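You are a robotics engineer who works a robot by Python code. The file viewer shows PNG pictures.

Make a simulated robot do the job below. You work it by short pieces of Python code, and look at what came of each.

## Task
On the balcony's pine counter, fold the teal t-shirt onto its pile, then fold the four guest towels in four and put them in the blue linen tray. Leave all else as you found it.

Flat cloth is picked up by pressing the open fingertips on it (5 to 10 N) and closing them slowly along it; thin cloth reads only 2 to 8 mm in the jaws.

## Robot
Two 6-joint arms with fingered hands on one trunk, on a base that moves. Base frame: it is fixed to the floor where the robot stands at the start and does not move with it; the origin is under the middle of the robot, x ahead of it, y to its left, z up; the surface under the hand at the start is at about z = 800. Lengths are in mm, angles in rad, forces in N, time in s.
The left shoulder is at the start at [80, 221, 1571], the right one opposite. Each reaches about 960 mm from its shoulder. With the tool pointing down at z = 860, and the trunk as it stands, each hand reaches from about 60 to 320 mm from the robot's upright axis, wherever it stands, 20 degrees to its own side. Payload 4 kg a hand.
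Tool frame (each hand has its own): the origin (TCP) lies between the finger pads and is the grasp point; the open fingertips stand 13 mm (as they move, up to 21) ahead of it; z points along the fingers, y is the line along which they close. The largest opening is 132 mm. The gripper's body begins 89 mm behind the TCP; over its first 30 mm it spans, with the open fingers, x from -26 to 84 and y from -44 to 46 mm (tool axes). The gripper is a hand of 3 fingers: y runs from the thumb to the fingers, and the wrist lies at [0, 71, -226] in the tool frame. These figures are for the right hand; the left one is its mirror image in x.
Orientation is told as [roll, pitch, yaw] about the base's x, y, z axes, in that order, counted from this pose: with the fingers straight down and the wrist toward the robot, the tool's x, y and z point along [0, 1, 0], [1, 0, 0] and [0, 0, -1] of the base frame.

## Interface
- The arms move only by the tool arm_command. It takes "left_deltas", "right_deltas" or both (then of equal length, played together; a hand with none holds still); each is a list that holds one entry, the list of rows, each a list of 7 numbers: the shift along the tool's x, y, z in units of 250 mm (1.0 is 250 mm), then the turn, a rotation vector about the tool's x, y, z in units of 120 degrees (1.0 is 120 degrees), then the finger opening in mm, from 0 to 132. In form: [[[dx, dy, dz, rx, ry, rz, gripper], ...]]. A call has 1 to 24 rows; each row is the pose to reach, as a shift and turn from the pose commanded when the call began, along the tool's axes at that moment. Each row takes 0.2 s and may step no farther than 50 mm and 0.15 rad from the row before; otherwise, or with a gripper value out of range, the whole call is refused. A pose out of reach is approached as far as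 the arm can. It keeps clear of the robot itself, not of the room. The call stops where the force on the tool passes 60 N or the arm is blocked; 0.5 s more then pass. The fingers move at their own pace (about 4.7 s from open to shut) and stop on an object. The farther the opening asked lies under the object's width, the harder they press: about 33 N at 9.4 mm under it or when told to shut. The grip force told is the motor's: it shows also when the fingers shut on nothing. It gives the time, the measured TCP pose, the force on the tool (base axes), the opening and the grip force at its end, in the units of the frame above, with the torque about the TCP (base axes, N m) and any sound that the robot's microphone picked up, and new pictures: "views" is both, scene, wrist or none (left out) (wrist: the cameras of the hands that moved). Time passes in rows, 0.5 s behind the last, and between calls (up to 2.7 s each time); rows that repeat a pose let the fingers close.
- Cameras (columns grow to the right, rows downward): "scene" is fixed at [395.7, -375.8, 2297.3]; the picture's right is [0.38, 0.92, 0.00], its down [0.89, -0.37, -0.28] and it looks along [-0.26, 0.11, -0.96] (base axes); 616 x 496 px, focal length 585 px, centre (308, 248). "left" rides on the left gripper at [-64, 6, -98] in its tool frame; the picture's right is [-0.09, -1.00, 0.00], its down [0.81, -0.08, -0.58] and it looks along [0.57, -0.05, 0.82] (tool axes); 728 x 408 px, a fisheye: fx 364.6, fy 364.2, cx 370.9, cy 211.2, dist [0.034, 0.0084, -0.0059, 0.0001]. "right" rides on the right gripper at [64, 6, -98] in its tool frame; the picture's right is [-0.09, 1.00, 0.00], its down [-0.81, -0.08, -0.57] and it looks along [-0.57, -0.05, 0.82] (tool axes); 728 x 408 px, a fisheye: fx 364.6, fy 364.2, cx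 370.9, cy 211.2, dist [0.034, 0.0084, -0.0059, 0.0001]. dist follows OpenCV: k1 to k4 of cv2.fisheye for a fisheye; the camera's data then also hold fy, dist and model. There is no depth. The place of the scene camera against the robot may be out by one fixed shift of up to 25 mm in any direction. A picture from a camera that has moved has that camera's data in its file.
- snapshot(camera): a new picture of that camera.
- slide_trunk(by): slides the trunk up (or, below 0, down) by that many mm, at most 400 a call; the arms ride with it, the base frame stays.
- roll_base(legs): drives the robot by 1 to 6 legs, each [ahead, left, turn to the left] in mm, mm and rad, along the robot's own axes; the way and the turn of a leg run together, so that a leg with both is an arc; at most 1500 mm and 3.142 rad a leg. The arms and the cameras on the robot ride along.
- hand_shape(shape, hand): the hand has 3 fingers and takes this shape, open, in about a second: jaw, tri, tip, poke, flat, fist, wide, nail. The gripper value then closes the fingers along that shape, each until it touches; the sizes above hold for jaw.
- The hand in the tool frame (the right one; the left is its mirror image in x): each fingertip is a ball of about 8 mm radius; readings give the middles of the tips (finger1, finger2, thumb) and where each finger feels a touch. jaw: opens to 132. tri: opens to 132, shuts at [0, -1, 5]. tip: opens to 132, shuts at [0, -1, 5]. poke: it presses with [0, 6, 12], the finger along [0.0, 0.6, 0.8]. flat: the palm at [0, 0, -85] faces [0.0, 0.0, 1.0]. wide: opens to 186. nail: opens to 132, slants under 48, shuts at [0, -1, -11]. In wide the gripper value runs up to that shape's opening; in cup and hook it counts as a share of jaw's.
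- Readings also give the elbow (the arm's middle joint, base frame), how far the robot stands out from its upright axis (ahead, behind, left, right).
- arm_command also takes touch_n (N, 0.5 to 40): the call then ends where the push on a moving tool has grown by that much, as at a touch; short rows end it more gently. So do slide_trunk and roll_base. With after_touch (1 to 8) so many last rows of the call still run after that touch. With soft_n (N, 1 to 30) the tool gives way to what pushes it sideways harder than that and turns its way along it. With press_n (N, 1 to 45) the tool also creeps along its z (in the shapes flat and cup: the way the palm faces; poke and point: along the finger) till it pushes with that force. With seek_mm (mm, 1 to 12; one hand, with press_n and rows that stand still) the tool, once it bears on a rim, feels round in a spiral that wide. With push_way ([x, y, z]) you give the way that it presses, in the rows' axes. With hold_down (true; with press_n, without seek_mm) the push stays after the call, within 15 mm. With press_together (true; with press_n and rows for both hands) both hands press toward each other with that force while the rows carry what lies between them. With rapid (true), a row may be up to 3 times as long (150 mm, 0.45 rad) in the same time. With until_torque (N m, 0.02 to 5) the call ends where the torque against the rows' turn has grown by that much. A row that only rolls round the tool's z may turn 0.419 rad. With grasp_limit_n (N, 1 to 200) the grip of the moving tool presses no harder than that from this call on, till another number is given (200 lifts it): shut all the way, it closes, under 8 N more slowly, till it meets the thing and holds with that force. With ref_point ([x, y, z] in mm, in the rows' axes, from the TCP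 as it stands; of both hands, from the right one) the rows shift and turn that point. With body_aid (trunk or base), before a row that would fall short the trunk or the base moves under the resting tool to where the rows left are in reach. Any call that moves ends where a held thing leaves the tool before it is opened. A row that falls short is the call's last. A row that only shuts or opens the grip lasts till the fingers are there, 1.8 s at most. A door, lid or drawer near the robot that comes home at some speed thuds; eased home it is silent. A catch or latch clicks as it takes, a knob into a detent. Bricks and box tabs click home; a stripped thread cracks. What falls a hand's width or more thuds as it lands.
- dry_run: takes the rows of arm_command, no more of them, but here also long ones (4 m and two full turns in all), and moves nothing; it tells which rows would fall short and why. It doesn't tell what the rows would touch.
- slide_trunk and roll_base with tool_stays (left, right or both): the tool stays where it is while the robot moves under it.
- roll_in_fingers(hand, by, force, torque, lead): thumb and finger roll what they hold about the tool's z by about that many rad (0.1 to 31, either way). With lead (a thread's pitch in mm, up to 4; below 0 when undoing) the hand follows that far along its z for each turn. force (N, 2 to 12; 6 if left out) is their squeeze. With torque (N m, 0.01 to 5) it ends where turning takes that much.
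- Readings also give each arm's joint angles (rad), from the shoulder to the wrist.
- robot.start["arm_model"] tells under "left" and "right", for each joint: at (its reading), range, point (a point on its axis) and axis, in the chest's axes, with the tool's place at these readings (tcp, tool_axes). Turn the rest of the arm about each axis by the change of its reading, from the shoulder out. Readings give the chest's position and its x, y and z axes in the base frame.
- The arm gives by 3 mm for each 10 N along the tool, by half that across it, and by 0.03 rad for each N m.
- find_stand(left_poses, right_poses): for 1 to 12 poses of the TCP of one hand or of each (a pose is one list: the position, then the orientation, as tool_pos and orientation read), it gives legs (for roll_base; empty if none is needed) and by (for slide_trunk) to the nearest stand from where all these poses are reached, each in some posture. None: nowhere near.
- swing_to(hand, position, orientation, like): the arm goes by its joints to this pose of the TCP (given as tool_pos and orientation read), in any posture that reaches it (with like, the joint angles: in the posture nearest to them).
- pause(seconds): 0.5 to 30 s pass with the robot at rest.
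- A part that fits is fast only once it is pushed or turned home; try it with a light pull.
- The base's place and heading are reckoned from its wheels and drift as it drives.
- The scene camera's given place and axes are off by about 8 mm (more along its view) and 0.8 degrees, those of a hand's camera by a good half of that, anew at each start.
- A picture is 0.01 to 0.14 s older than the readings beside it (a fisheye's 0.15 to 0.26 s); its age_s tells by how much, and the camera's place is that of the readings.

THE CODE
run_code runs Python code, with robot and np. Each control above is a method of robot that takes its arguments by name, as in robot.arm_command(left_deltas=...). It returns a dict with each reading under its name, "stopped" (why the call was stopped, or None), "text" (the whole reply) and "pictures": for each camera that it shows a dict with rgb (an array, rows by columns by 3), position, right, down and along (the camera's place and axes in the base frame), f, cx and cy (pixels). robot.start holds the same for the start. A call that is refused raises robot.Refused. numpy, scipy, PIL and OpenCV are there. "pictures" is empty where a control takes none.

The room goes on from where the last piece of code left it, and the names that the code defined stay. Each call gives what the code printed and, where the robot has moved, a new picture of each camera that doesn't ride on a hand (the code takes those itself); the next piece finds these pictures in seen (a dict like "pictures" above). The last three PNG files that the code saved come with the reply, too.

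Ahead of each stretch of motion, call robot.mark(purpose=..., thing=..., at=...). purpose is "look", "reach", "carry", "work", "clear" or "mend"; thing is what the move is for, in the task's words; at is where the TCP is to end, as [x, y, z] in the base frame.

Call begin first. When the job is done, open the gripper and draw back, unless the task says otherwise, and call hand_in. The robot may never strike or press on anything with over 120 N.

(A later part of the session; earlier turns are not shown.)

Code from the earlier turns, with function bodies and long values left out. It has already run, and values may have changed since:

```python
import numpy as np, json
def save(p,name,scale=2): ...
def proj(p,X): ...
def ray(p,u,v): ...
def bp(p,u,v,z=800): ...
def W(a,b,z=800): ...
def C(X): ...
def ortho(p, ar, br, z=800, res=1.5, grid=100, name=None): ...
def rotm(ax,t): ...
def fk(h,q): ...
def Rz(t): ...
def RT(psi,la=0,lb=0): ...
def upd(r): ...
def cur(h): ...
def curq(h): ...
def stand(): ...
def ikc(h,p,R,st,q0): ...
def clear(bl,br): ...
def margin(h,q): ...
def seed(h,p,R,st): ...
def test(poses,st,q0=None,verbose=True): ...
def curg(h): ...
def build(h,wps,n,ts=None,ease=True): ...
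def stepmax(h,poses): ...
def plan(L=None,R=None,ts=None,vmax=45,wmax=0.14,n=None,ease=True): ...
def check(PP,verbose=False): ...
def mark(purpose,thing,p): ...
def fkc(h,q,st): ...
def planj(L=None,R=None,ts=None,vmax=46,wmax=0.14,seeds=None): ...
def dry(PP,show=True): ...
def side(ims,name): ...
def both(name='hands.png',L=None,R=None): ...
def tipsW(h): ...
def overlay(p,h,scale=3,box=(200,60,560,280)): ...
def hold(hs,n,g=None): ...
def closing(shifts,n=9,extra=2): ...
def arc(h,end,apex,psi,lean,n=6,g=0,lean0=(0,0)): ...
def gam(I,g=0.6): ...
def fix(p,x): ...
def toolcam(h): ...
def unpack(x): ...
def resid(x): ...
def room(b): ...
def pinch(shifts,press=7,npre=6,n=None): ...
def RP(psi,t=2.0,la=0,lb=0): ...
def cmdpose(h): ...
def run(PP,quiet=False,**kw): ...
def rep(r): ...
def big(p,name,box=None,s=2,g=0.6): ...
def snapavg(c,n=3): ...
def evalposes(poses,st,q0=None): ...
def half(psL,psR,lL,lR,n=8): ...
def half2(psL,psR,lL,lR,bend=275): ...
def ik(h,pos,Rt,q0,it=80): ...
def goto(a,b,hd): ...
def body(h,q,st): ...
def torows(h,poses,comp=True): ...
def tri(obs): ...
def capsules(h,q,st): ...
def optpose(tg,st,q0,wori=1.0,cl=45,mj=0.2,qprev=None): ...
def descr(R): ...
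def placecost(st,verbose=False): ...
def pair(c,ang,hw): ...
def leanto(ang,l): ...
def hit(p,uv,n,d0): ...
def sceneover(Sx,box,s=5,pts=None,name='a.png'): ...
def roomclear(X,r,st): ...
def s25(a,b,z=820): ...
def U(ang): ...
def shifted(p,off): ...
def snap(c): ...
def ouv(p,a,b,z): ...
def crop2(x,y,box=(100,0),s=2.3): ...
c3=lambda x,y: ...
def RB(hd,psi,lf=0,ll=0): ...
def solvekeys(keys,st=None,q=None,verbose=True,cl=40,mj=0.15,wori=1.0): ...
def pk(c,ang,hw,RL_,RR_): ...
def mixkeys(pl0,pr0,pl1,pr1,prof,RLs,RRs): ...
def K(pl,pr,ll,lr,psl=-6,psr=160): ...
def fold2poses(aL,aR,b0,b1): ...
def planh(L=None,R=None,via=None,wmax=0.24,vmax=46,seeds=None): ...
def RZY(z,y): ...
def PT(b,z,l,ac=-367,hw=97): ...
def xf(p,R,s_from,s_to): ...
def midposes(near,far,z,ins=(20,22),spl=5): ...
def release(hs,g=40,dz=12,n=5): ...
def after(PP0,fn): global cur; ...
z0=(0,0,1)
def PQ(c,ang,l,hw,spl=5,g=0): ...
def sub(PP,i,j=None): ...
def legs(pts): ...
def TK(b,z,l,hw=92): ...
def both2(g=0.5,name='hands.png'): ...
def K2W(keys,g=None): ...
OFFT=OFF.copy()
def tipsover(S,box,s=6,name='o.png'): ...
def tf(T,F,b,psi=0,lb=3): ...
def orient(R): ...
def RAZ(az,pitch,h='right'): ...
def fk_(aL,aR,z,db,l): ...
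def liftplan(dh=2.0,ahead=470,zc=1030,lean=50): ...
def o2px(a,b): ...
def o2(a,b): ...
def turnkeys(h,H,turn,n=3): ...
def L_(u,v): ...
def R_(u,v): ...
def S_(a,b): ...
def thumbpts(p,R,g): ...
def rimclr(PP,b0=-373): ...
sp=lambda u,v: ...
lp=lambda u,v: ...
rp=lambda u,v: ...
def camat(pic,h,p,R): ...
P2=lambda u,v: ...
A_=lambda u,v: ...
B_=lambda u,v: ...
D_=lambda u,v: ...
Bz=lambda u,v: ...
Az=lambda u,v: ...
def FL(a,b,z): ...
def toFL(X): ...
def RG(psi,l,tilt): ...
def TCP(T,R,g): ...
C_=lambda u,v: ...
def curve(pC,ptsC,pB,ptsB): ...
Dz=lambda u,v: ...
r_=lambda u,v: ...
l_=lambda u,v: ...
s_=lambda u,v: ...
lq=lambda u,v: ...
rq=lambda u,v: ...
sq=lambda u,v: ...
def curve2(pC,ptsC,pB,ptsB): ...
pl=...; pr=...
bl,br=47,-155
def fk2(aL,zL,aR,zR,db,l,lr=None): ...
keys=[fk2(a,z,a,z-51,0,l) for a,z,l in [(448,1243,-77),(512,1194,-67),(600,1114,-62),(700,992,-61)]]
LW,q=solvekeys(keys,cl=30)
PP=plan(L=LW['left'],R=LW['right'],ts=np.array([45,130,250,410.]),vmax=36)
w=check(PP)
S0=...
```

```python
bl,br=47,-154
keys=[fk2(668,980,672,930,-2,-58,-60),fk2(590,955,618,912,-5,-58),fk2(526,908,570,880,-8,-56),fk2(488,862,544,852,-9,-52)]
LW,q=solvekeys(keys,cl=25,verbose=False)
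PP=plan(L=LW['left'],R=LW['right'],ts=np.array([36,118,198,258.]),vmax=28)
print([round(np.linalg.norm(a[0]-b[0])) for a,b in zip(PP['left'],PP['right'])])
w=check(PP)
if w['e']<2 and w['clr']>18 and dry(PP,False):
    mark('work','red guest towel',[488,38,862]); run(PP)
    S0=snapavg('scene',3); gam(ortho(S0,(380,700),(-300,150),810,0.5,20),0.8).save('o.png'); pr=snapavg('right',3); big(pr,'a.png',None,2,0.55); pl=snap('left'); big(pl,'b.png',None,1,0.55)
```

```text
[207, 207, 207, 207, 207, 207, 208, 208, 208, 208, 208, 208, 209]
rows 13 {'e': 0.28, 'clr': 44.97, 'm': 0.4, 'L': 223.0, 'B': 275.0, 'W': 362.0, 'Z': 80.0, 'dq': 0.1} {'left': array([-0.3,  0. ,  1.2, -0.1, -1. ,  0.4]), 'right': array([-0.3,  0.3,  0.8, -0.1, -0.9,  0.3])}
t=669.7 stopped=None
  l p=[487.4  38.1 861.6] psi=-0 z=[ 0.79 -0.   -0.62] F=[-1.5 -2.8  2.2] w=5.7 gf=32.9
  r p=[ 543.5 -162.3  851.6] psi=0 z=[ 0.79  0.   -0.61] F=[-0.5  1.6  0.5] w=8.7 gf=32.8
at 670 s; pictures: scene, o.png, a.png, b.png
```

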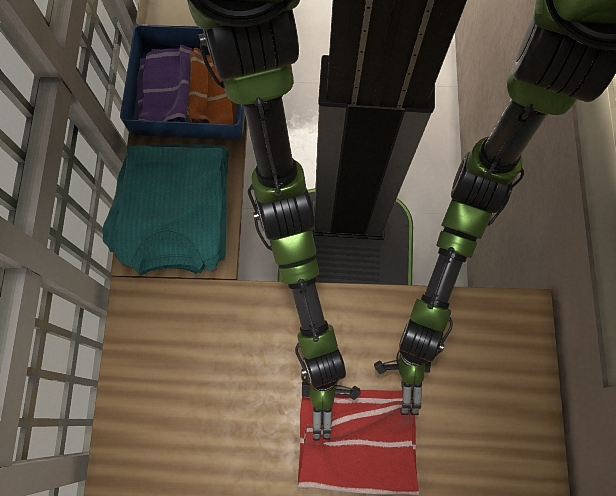

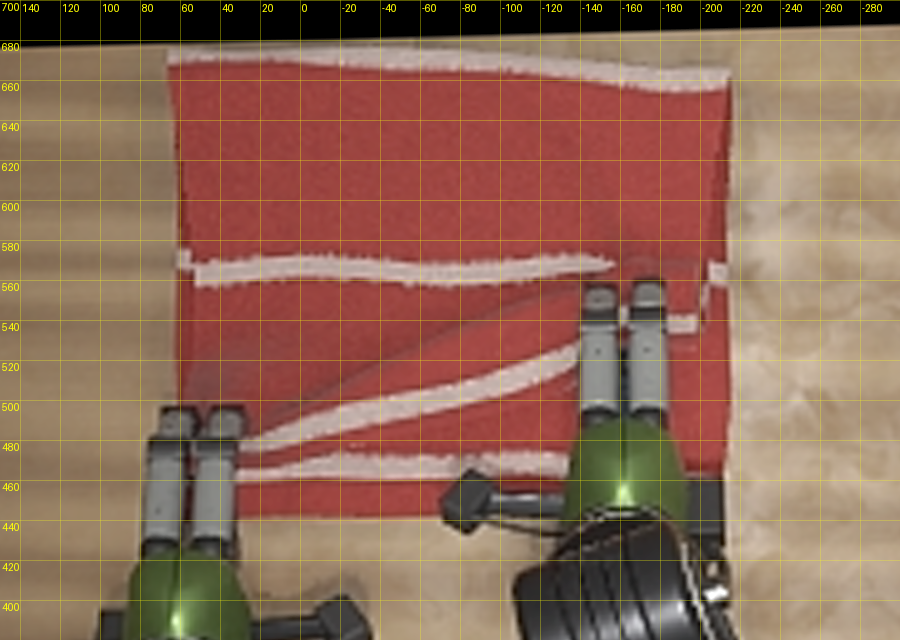

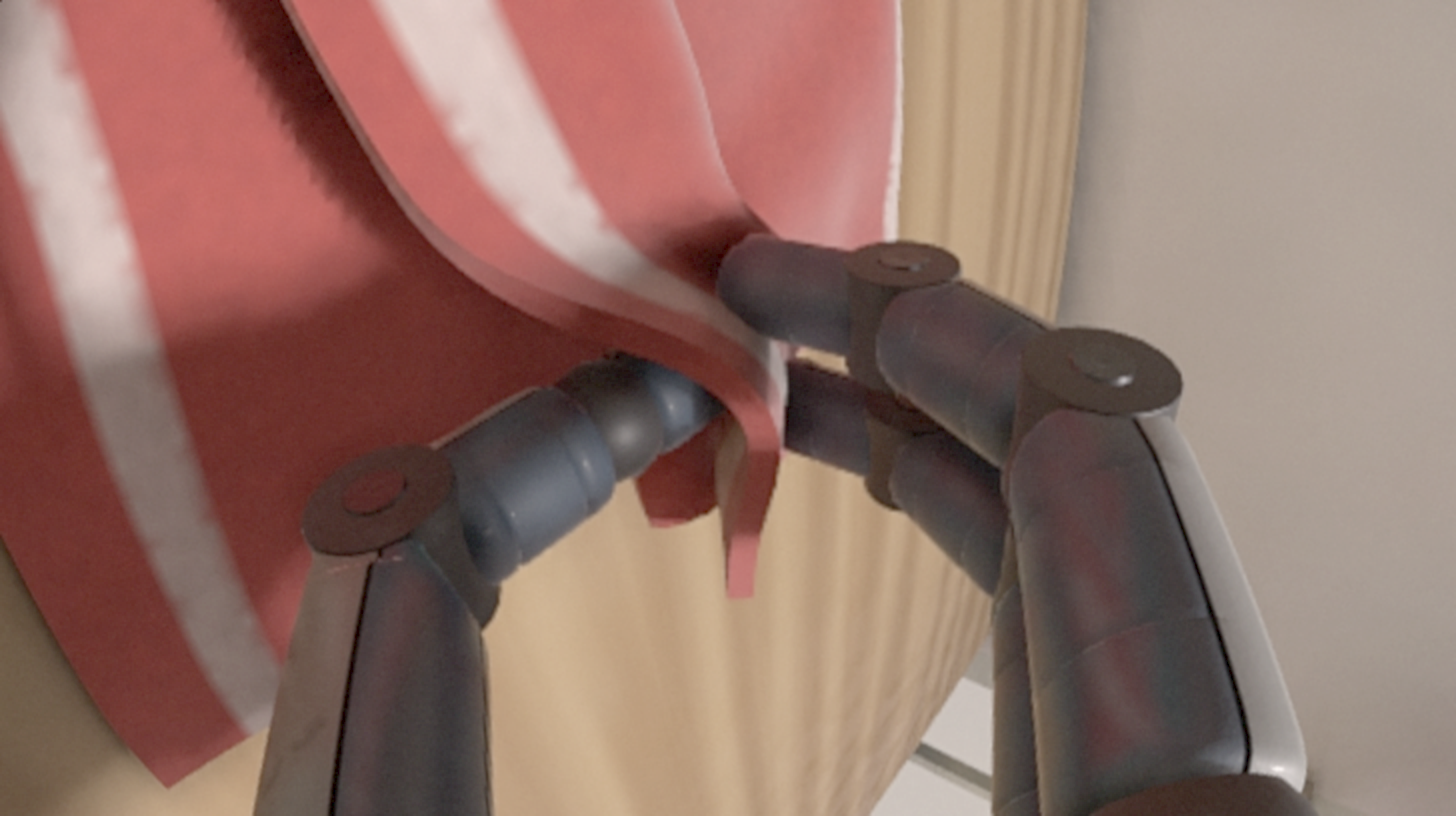

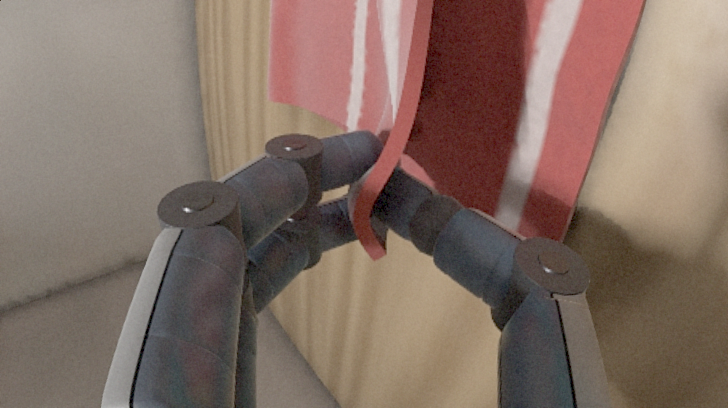

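```python
keys=[fk2(479,840,541,842,-8,-46,-50)]
P0=plan(**{('L' if h=='left' else 'R'):[(np.array(keys[0][h][0],float),keys[0][h][1],0)] for h in keys[0]},vmax=10)
pr_,Rr_=P0['right'][-1][:2]
PP={'left':P0['left']+[P0['left'][-1]]*3,'right':P0['right']+[(pr_+[0,0,1.0*(i+1)],Rr_,14) for i in range(3)]}
w=check(PP)
if w['e']<2 and w['clr']>18:
    mark('mend','red guest towel',pr_); r=run(PP); print(r['right_fingertips'])
    S0=snapavg('scene',2); gam(ortho(S0,(420,700),(-280,120),815,0.4,20),0.8).save('o.png'); pr=snapavg('right',2); big(pr,'a.png',None,2,0.55)
```

```text
rows 6 {'e': 0.2, 'clr': 48.47, 'm': 0.72, 'L': 223.0, 'B': 413.0, 'W': 362.0, 'Z': 73.0, 'dq': 0.04} {'left': array([-0.3,  0.1,  1.1, -0. , -1.1,  0.3]), 'right': array([-0.3,  0.3,  0.8, -0.1, -0.9,  0.3])}
t=672.1 stopped=None
  l p=[478.7  38.5 841.2] psi=-0 z=[ 0.72  0.   -0.69] F=[-1.1 -2.1  1.5] w=5.7 gf=32.9
  r p=[ 541.2 -162.7  844.6] psi=-0 z=[ 0.77 -0.   -0.64] F=[-0.6  0.7  0.3] w=13.8 gf=0.1 
[[12.3, 14.9, 5.0], [-12.6, 14.5, 4.7], [-0.6, -15.5, 4.3]]
at 672 s; pictures: scene, o.png, a.png
```

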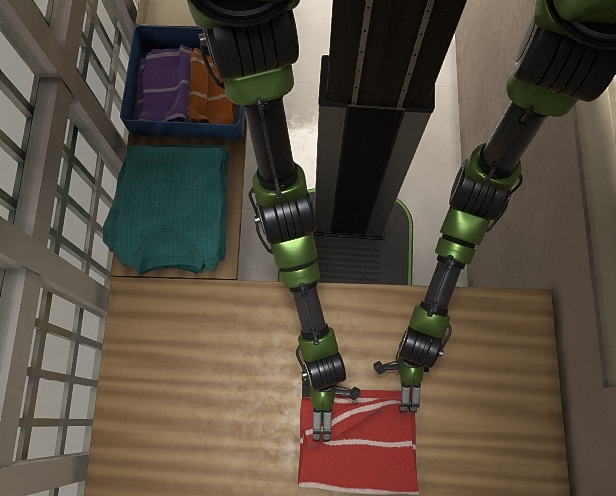

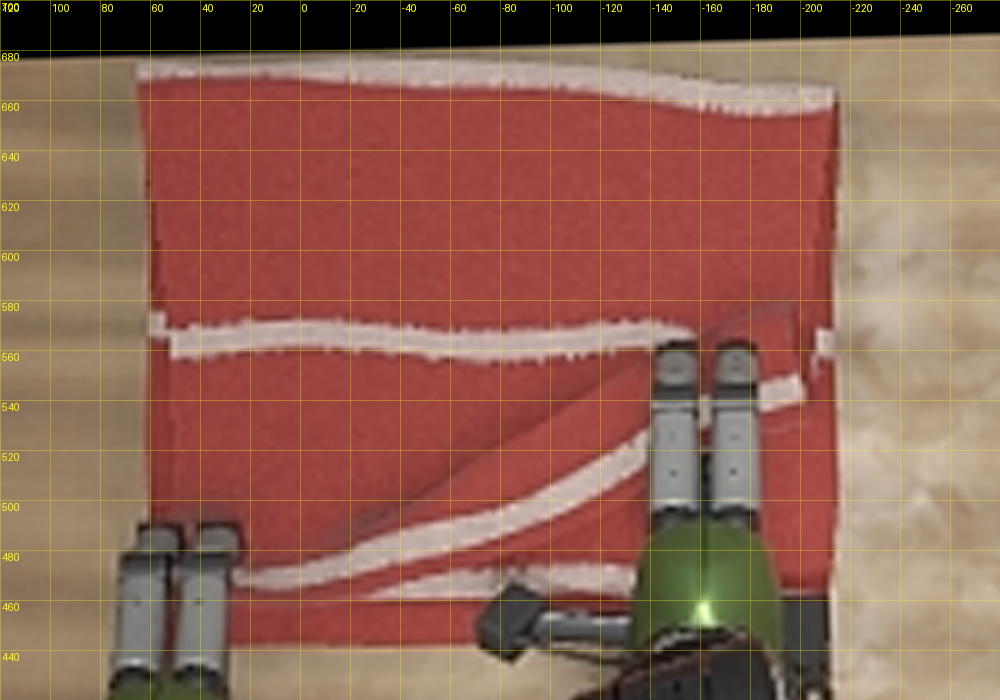

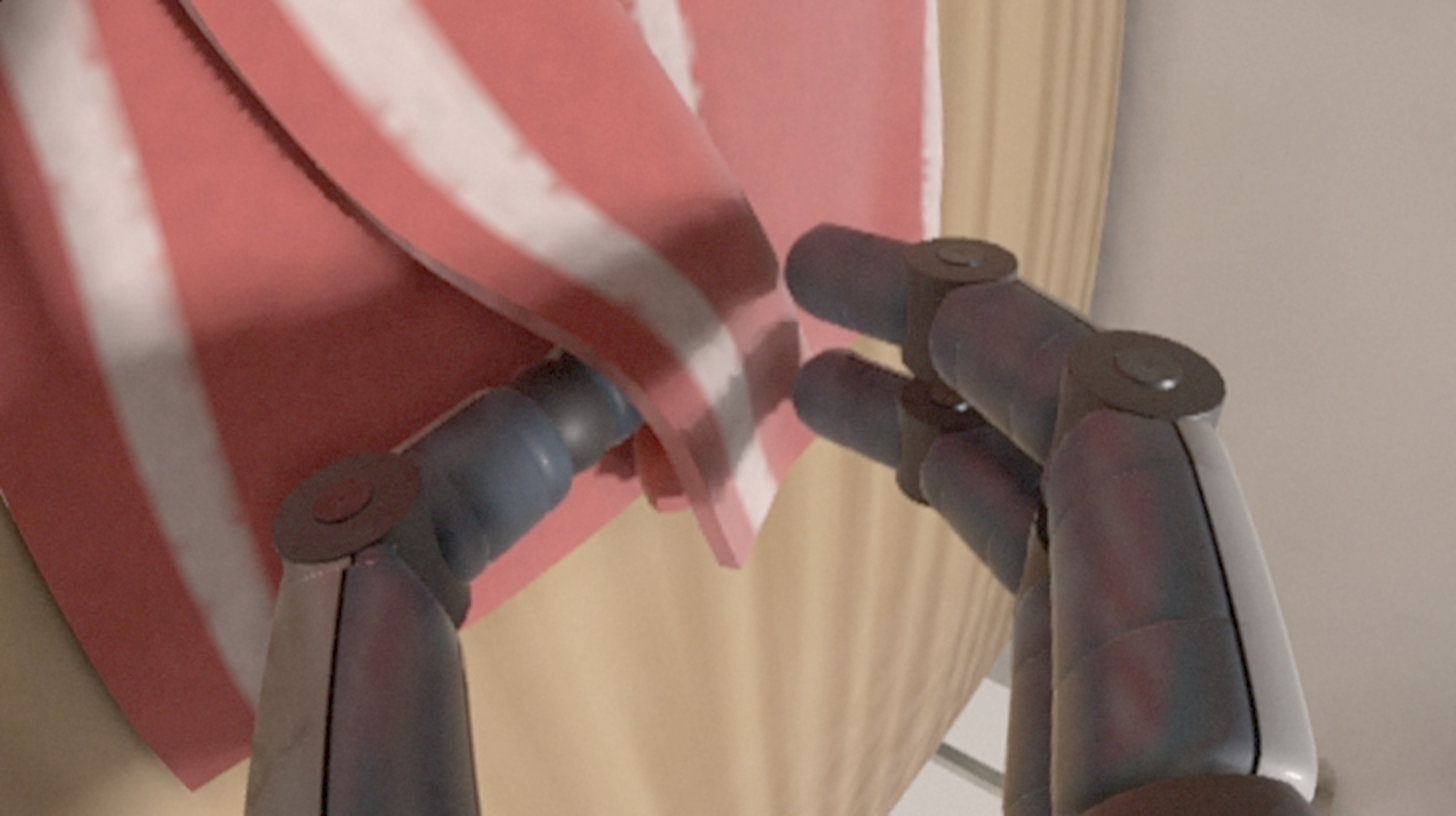

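```python
p,R=cur('right')
PP={'right':[(p+np.array([1.0,0,11])*f,R,g_) for f,g_ in ((0.45,14),(0.9,11),(1,4),(1,0),(1,0),(1,0))]}
r=run(PP); print(r['right_fingertips'])
pr=snapavg('right',2); big(pr,'a.png',None,2,0.55)
```

```text
t=673.6 stopped=None
  l p=[478.9  38.6 841.2] psi=-0 z=[ 0.72  0.   -0.69] F=[-1.3 -2.1  1.5] w=5.7 gf=33.4
  r p=[ 542.3 -162.7  856. ] psi=-0 z=[ 0.77 -0.   -0.64] F=[-0.6  1.1  0. ] w=7.8 gf=32.8 
[[12.4, 5.9, 3.2], [-11.5, 6.4, 3.1], [0.5, -6.0, -0.2]]
at 674 s; pictures: scene, a.png
```

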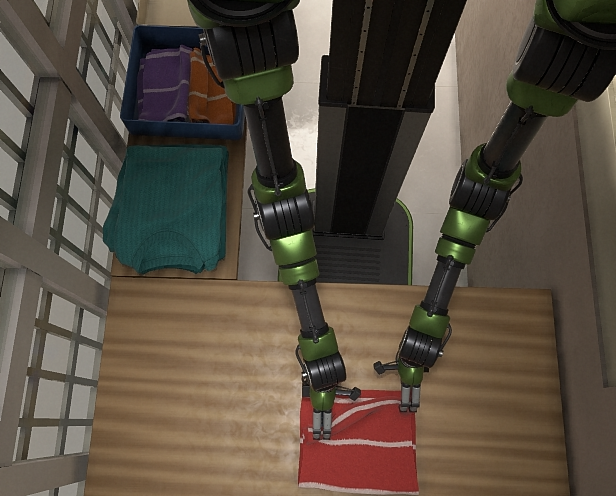

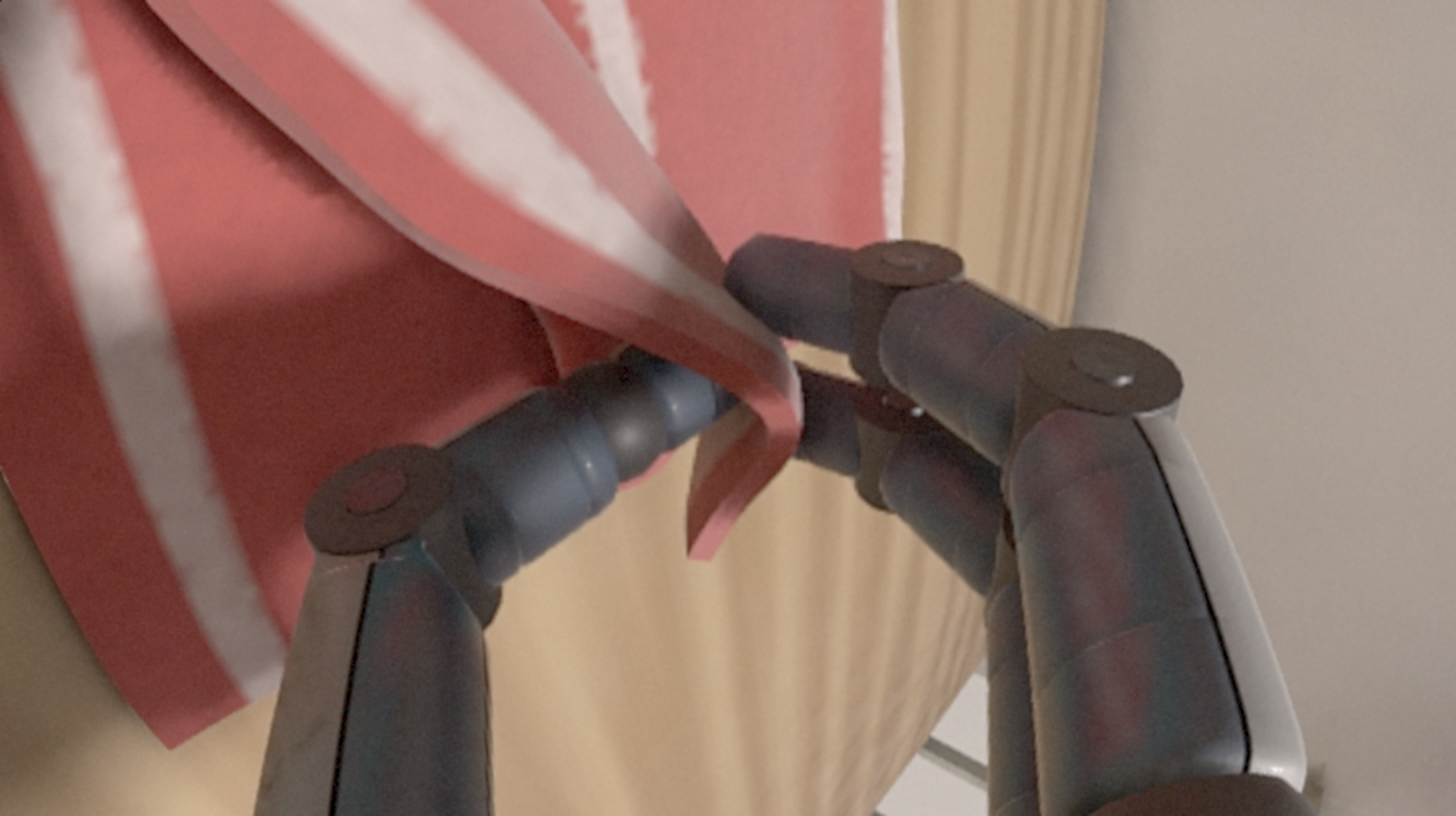

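```python
PP=plan(L=[((477,41,838),RT(0,-45,0),0)],R=[((510,-170,856),RT(0,-49,0),0),((478,-175,842),RT(0,-45,0),0)],vmax=14)
print([round(np.linalg.norm(a[0]-b[0])) for a,b in zip(PP['left'],PP['right'])])
w=check(PP)
if w['e']<2 and w['clr']>18:
    mark('work','red guest towel',(478,-175,842)); r=run(PP)
    S0=snapavg('scene',3); gam(ortho(S0,(400,700),(-280,120),812,0.4,20),0.8).save('o.png'); both2(0.55)
```

```text
[212, 212, 212, 213, 214, 215, 216]
rows 7 {'e': 0.28, 'clr': 42.95, 'm': 0.85, 'L': 223.0, 'B': 418.0, 'W': 362.0, 'Z': 76.0, 'dq': 0.05} {'left': array([-0.3,  0.1,  1.1, -0. , -1.1,  0.3]), 'right': array([-0.3,  0.1,  1.1, -0. , -1.1,  0.3])}
t=675.6 stopped=None
  l p=[476.7  41.  838.3] psi=0 z=[ 0.71 -0.   -0.71] F=[-0.9 -2.7  1.2] w=5.7 gf=33.1
  r p=[ 477.4 -174.9  842.4] psi=-0 z=[ 0.71  0.01 -0.71] F=[-0.8  1.5  0.3] w=7.5 gf=33.1
at 676 s; pictures: scene, o.png, hands.png
```

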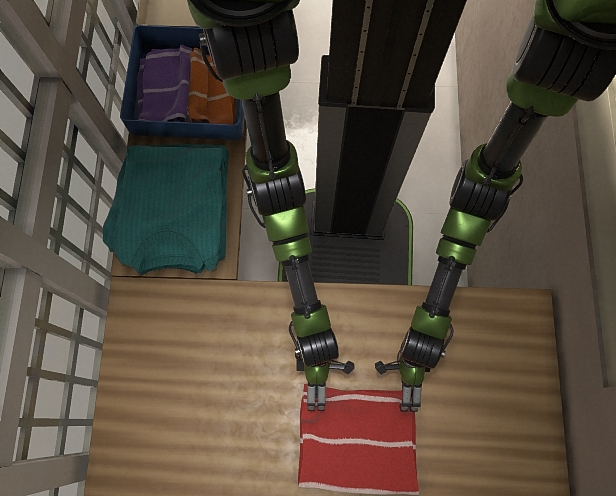

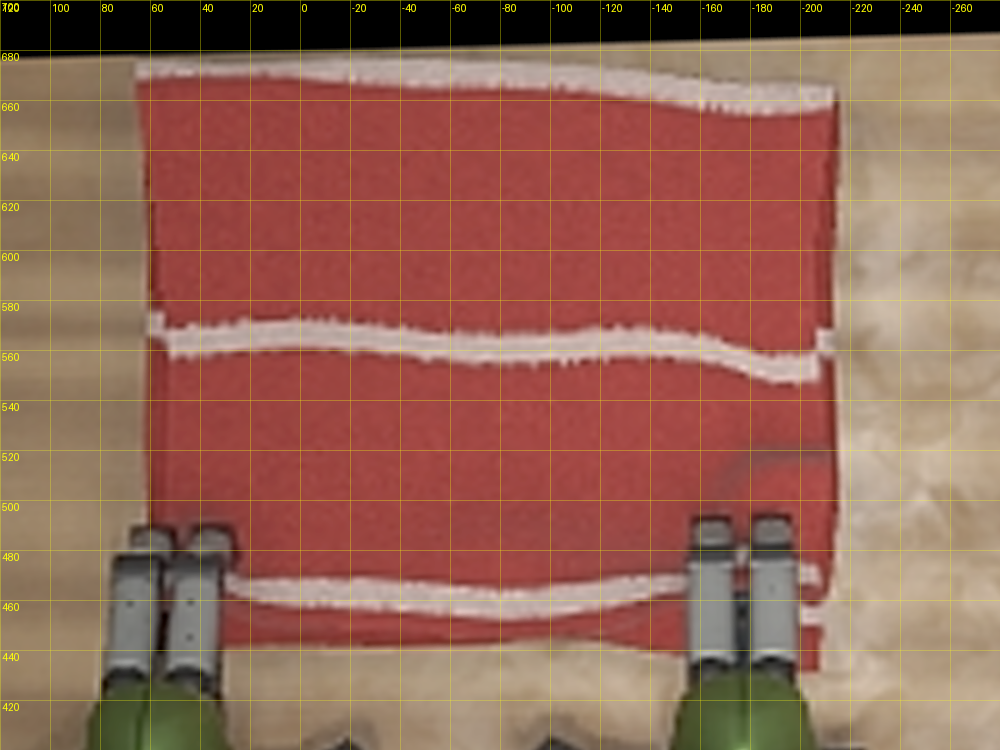

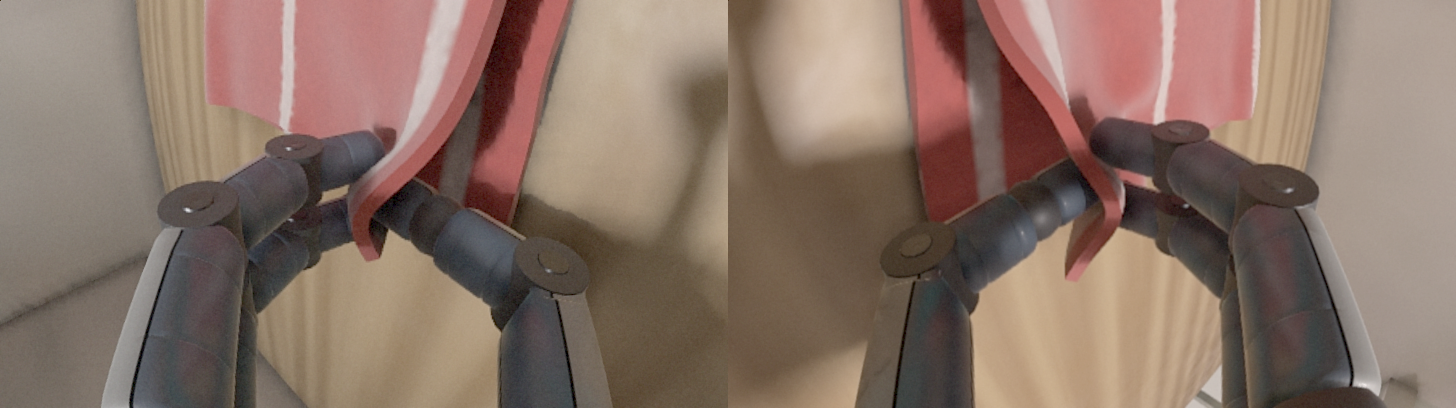

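```python
near,far=(438,-76),(672,-76); SP=(131,2,-33,1586)
print(evalposes([midposes(near,far,z) for z in (817,885)],SP))
hov=midposes(near,far,885); st=stand(); T={h:xf(*hov[h],SP,st) for h in hov}; print({h:(T[h][0].round(),descr(T[h][1])) for h in T})
P0=plan(L=[((468,41,829),RT(0,-40,0),0)],R=[((457,-177,829),RT(0,-40,0),0)],vmax=12)
pL,pR=P0['left'][-1][0],P0['right'][-1][0]
P1=after(P0,lambda:release(['left','right'],40,15,6))
PP=after(P1,lambda:plan(L=[(pL+[-16,2,42],RT(-3,-33,0),58),(T['left'][0]+[5,-5,8],RT(-32,-12,0),58),(T['left'][0],T['left'][1],58)],
        R=[(pR+[-26,0,42],RT(-3,-33,0),58),((pR+T['right'][0])/2+[-50,0,35],RT(-32,-18,0),58),(T['right'][0],T['right'][1],58)],ts=np.array([3,9,13.]),ease=False))
w=check(PP)
if w['e']<2 and w['clr']>18 and dry(sub(PP,0,24),False):
    mark('work','red guest towel',pL); run(P0,quiet=True); mark('clear','red guest towel',T['left'][0]); run(sub(PP,len(P0['left'])))
    S0=snapavg('scene',3); gam(ortho(S0,(380,700),(-300,150),808,0.5,20),0.8).save('o.png')
```

```text
{'e': 0.14, 'm': 0.19, 'clr': 38.78, 'L': 235.0, 'B': 244.0, 'W': 421.0, 'Z': 89.0}
{'left': (array([422., 130., 885.]), (-60, 4, 4)), 'right': (array([255.,  35., 885.]), (-60, -5, -1))}
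rows 23 {'e': 0.3, 'clr': 38.8, 'm': 0.14, 'L': 223.0, 'B': 443.0, 'W': 362.0, 'Z': 74.0, 'dq': 0.15} {'left': array([-0.1,  0.3,  1.1, -0.5, -1.8, -0.9]), 'right': array([-0.8,  0. ,  1.4,  0.7, -1.2,  1.6])}
t=681.3 stopped=None
  l p=[421.  130.4 885.7] psi=-60 z=[-0.07 -0.07 -1.  ] F=[ 0.2 -0.1  0.4] w=57.3 gf=0.1
  r p=[255.2  35.8 885.1] psi=-61 z=[ 0.09  0.02 -1.  ] F=[0.2 0.4 0.1] w=57.6 gf=0.1
at 681 s; pictures: scene, o.png
```

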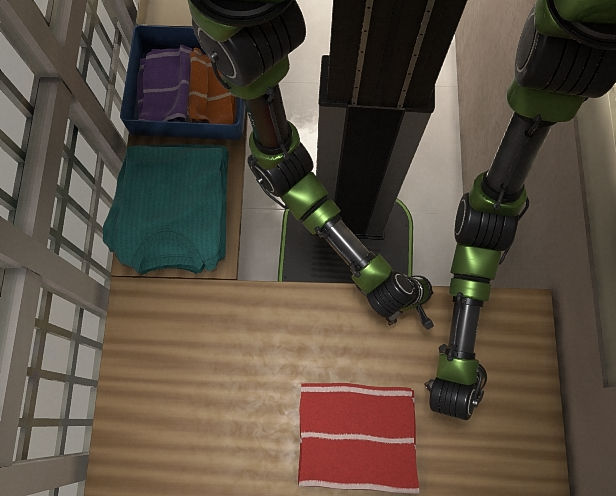

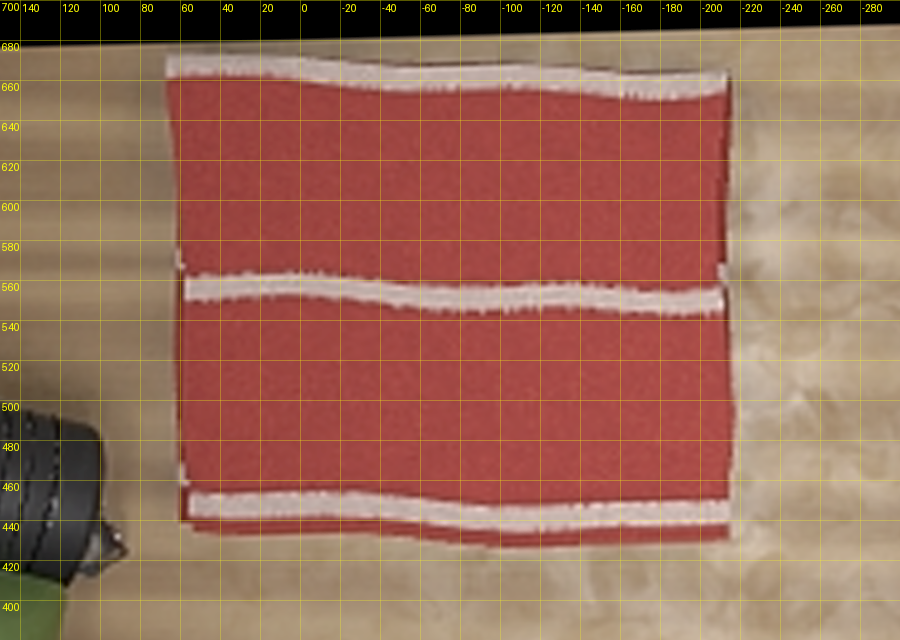

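```python
mark('reach','red guest towel',[647,-76,885])
r=upd(robot.roll_base(legs=[goto(130,2,-33)])); rep(r); print(stand())
pl=snapavg('left',2); pr=snapavg('right',2)
A=ortho(pl,(360,730),(-300,150),812,0.7,20); B=ortho(pr,(360,730),(-300,150),808,0.7,20); side([gam(A,0.7),gam(B,0.7)],'o.png')
```

```text
t=683.7 stopped=None
  l p=[650.4 -87.8 885. ] psi=-90 z=[-0.09 -0.03 -1.  ] F=[ 0.1 -0.2  0. ] w=57.3 gf=0.1
  r p=[459.7 -86.2 884.9] psi=-91 z=[ 0.09 -0.03 -1.  ] F=[0.3 0.7 0.5] w=57.6 gf=0.0 
(np.float64(133.60038271007573), np.float64(-4.542877911775287), np.float64(-33.82603308772622), np.float64(1585.6))
at 684 s; pictures: scene, o.png
```

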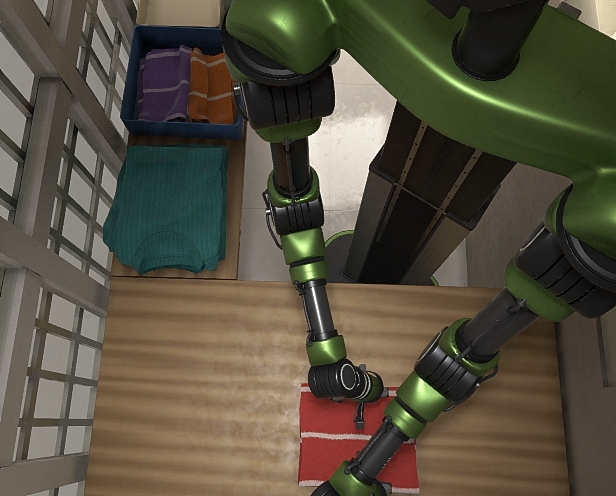

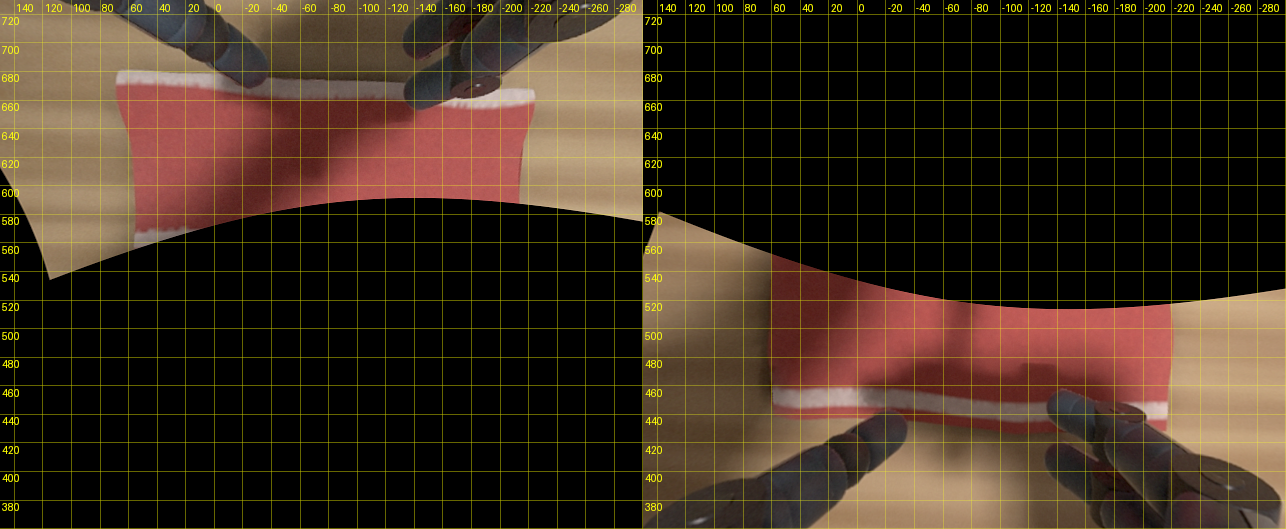

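```python
near,far=(441,-79),(671,-78)
M=midposes(near,far,824)
PP=plan(L=[(M['left'][0],M['left'][1],58)],R=[(M['right'][0],M['right'][1],58)],vmax=22)
w=check(PP)
if w['e']<2 and w['clr']>15 and dry(PP,False):
    mark('reach','red guest towel',M['left'][0]); run(PP,quiet=True)
    r=pinch({'left':(0,0),'right':(0,0)},press=8,npre=4,n=12)
    pl=snapavg('left',2); pr=snapavg('right',2)
    side([big(pl,None,(200,0,560,330),2,0.5),big(pr,None,(190,0,550,330),2,0.5)],'a.png'); print(r['left_fingertips'],r['right_fingertips'])
```

```text
rows 4 {'e': 0.25, 'clr': 34.8, 'm': 0.22, 'L': 244.0, 'B': 244.0, 'W': 415.0, 'Z': 96.0, 'dq': 0.11} {'left': array([-0.1,  0.3,  0.8, -0.5, -1.6, -0.8]), 'right': array([-0.8,  0.1,  1.1,  0.7, -1.1,  1.4])}
t=692.8 stopped=None
  l p=[647.7 -79.4 818.4] psi=-90 z=[-0.08 -0.03 -1.  ] F=[-1.5 -1.9  8. ] w=14.4 gf=33.8
  r p=[461.7 -79.2 816.9] psi=-90 z=[ 0.09 -0.03 -1.  ] F=[-0.3  0.3  8.6] w=14.1 gf=33.0 
[[-11.4, 10.7, 4.0], [12.3, 13.2, 3.7], [-0.1, -10.5, 1.0]] [[12.8, 9.7, 3.5], [-12.2, 10.0, 3.1], [0.0, -9.0, 0.1]]
at 693 s; pictures: scene, a.png
```

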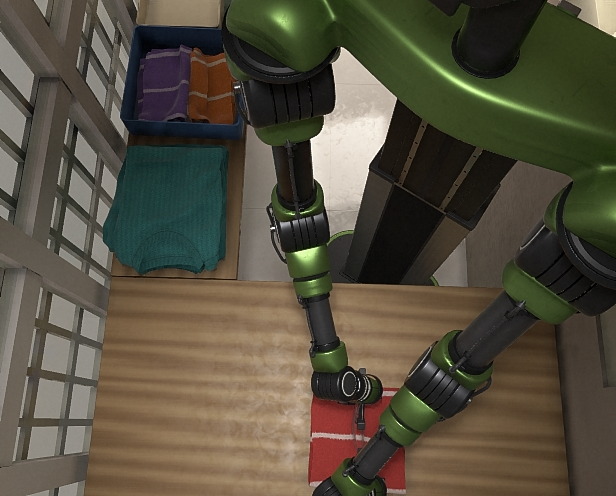

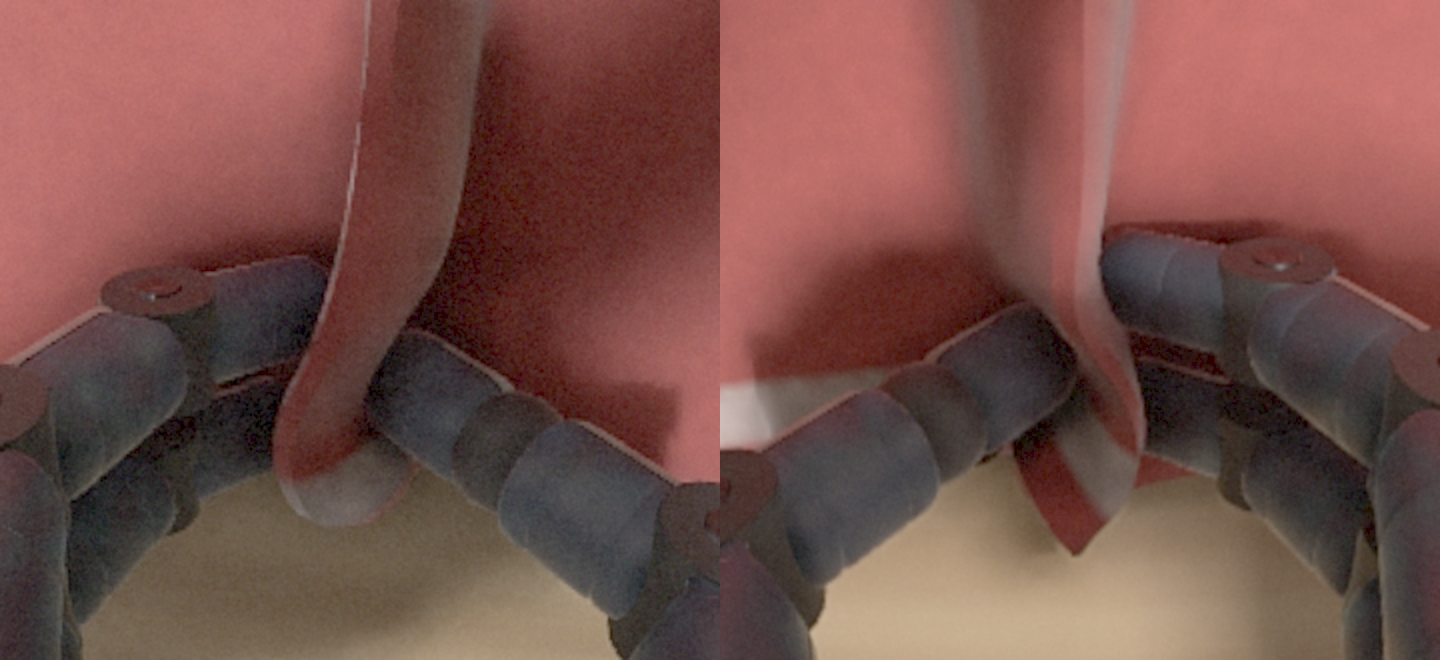

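```python
PP,HW=liftplan(); w=check(PP); print(HW)
if w['e']<2 and w['clr']>15 and dry(PP,False):
    mark('work','red guest towel',PP['left'][-1][0]); run(PP)
    pl=snapavg('left',2); pr=snapavg('right',2)
    side([big(pl,None,None,1,0.55),big(pr,None,None,1,0.55)],'hands.png'); S0=snap('scene'); big(S0,'o.png',(200,300,470,496),4,0.8)
```

```text
[186, 186, 185, 185, 185, 184, 183, 183, 182, 181, 180, 180, 181, 182, 183, 182, 182, 181, 181, 181, 182]
rows 21 {'e': 0.28, 'clr': 24.01, 'm': 0.11, 'L': 198.0, 'B': 247.0, 'W': 336.0, 'Z': 95.0, 'dq': 0.15} {'left': array([-0.4, -0.2,  2. , -0. , -1.5,  0.3]), 'right': array([-0.4, -0.3,  2. , -0. , -1.5,  0.3])}
90.99099418760936
t=697.5 stopped=None
  l p=[ 572.4 -191.1 1029.6] psi=-34 z=[ 0.58 -0.49 -0.65] F=[-2.4 -2.3  0.6] w=13.5 gf=32.7
  r p=[ 469.2 -341.6 1029.9] psi=-34 z=[ 0.68 -0.36 -0.64] F=[0.2 2.5 0.4] w=12.6 gf=33.4
at 699 s; pictures: scene, hands.png, o.png
```

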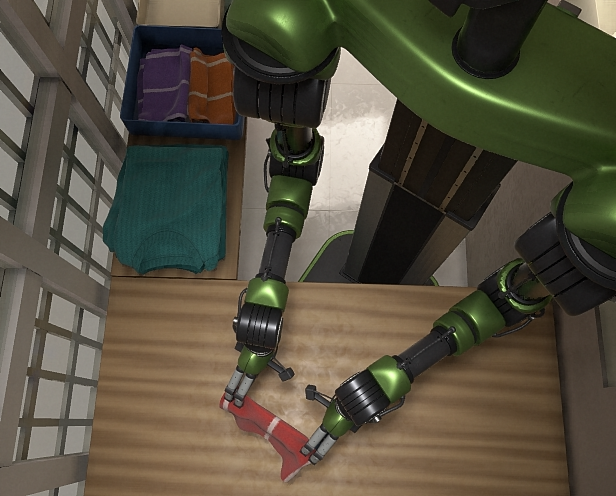

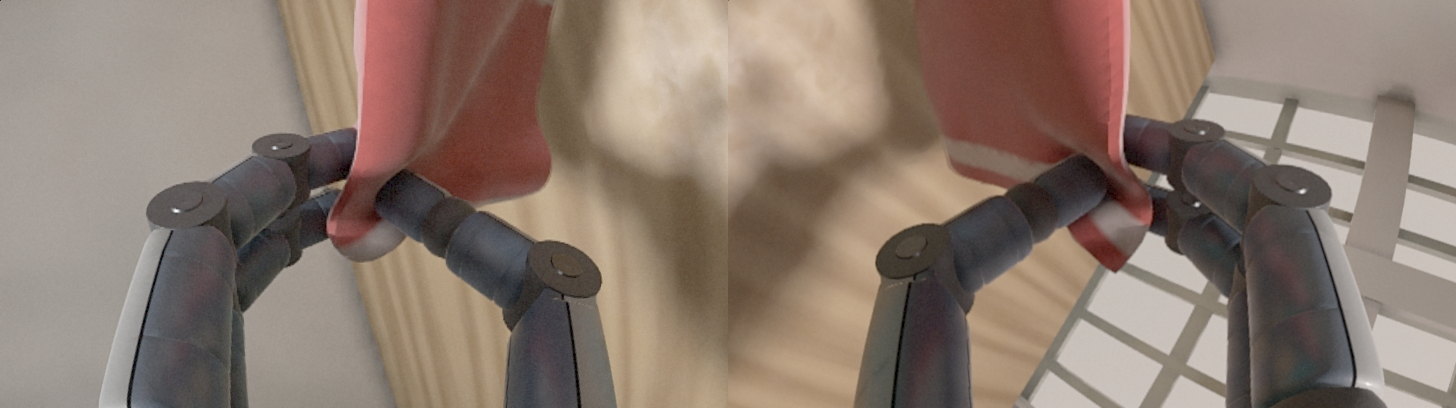

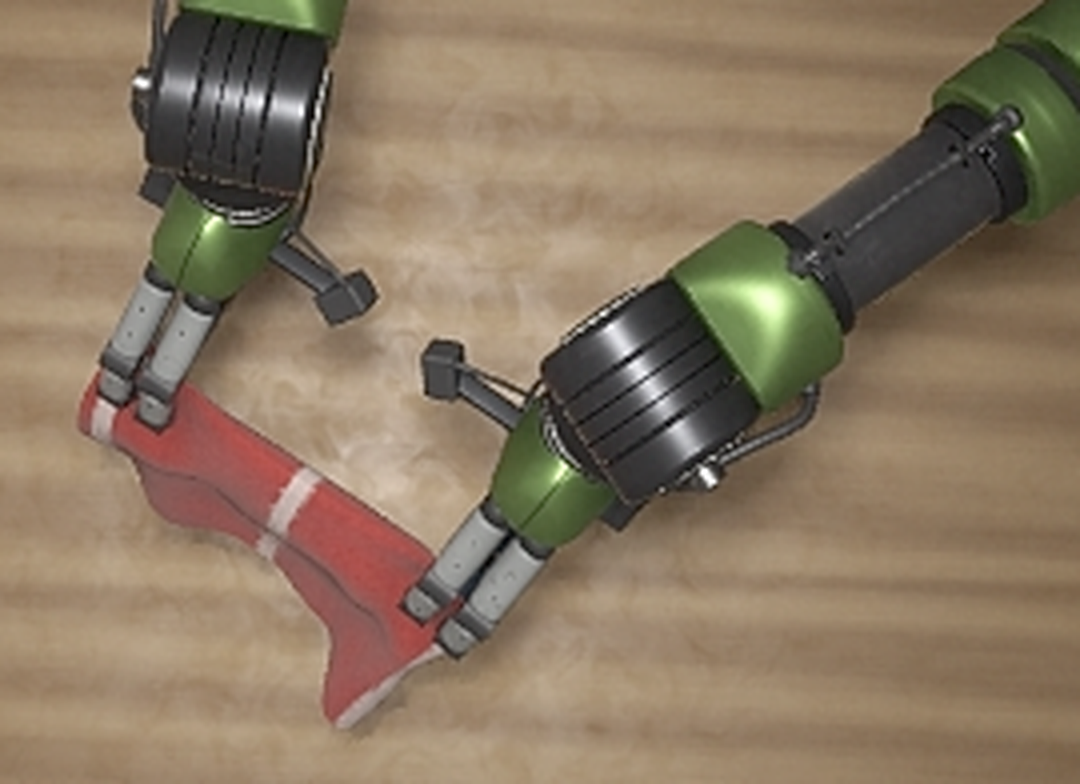

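```python
S0=snapavg('scene',12); big(S0,'o.png',(122,25,250,135),9,0.55)
```

```text
at 701 s; pictures: o.png
```

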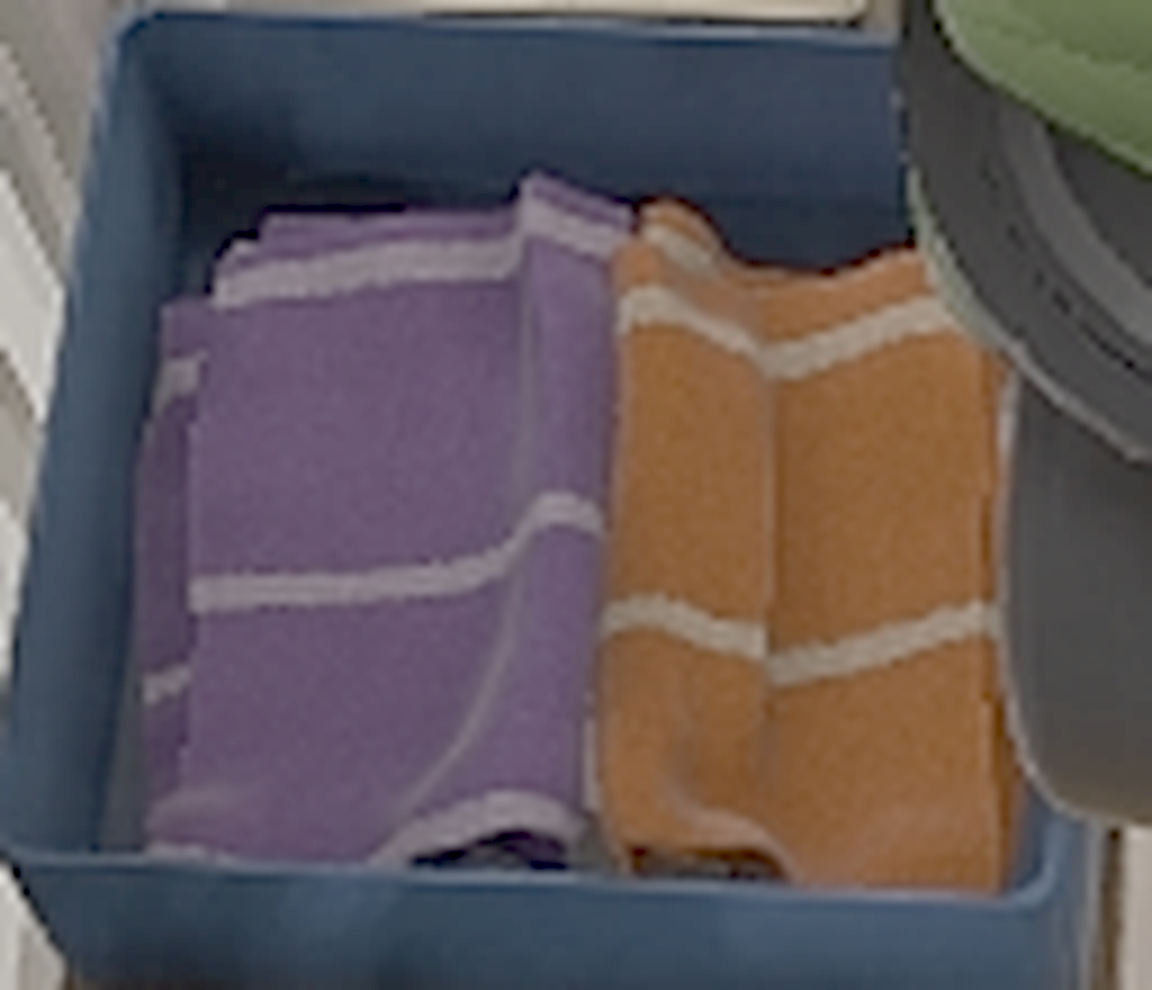

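```python
mark('carry','red guest towel',[-293,-485,1030])
r=upd(robot.roll_base(legs=legs([(-120,30,-61),(-382,-14,-90)]))); rep(r); print(stand())
OFF=OFFT.copy(); S0=snapavg('scene',3); pl=snapavg('left',2); pr=snapavg('right',2)
tipsover(S0,(110,0,270,150),7); side([big(pl,None,None,1,0.5),big(pr,None,None,1,0.5)],'hands.png')
A=ortho(pl,(-560,-220),(-560,-340),882,0.6,20); B=ortho(pr,(-560,-220),(-560,-340),882,0.6,20); Cc=ortho(S0,(-560,-220),(-700,-340),882,0.6,20); side([gam(A,0.5),gam(B,0.5),gam(Cc,0.6)],'a.png')
```

```text
t=704.8 stopped=None
  l p=[-299.6 -486.  1029. ] psi=-91 z=[-0.1  -0.76 -0.64] F=[-3.7  0.9  1.4] w=13.5 gf=32.7
  r p=[-482.2 -480.1 1030.6] psi=-91 z=[ 0.06 -0.77 -0.64] F=[2.1 0.6 0.3] w=12.3 gf=32.7 
(np.float64(-378.6495907670276), np.float64(-14.585520627065991), np.float64(-91.2364041598347), np.float64(1585.6))
at 706 s; pictures: scene, o.png, hands.png, a.png
```

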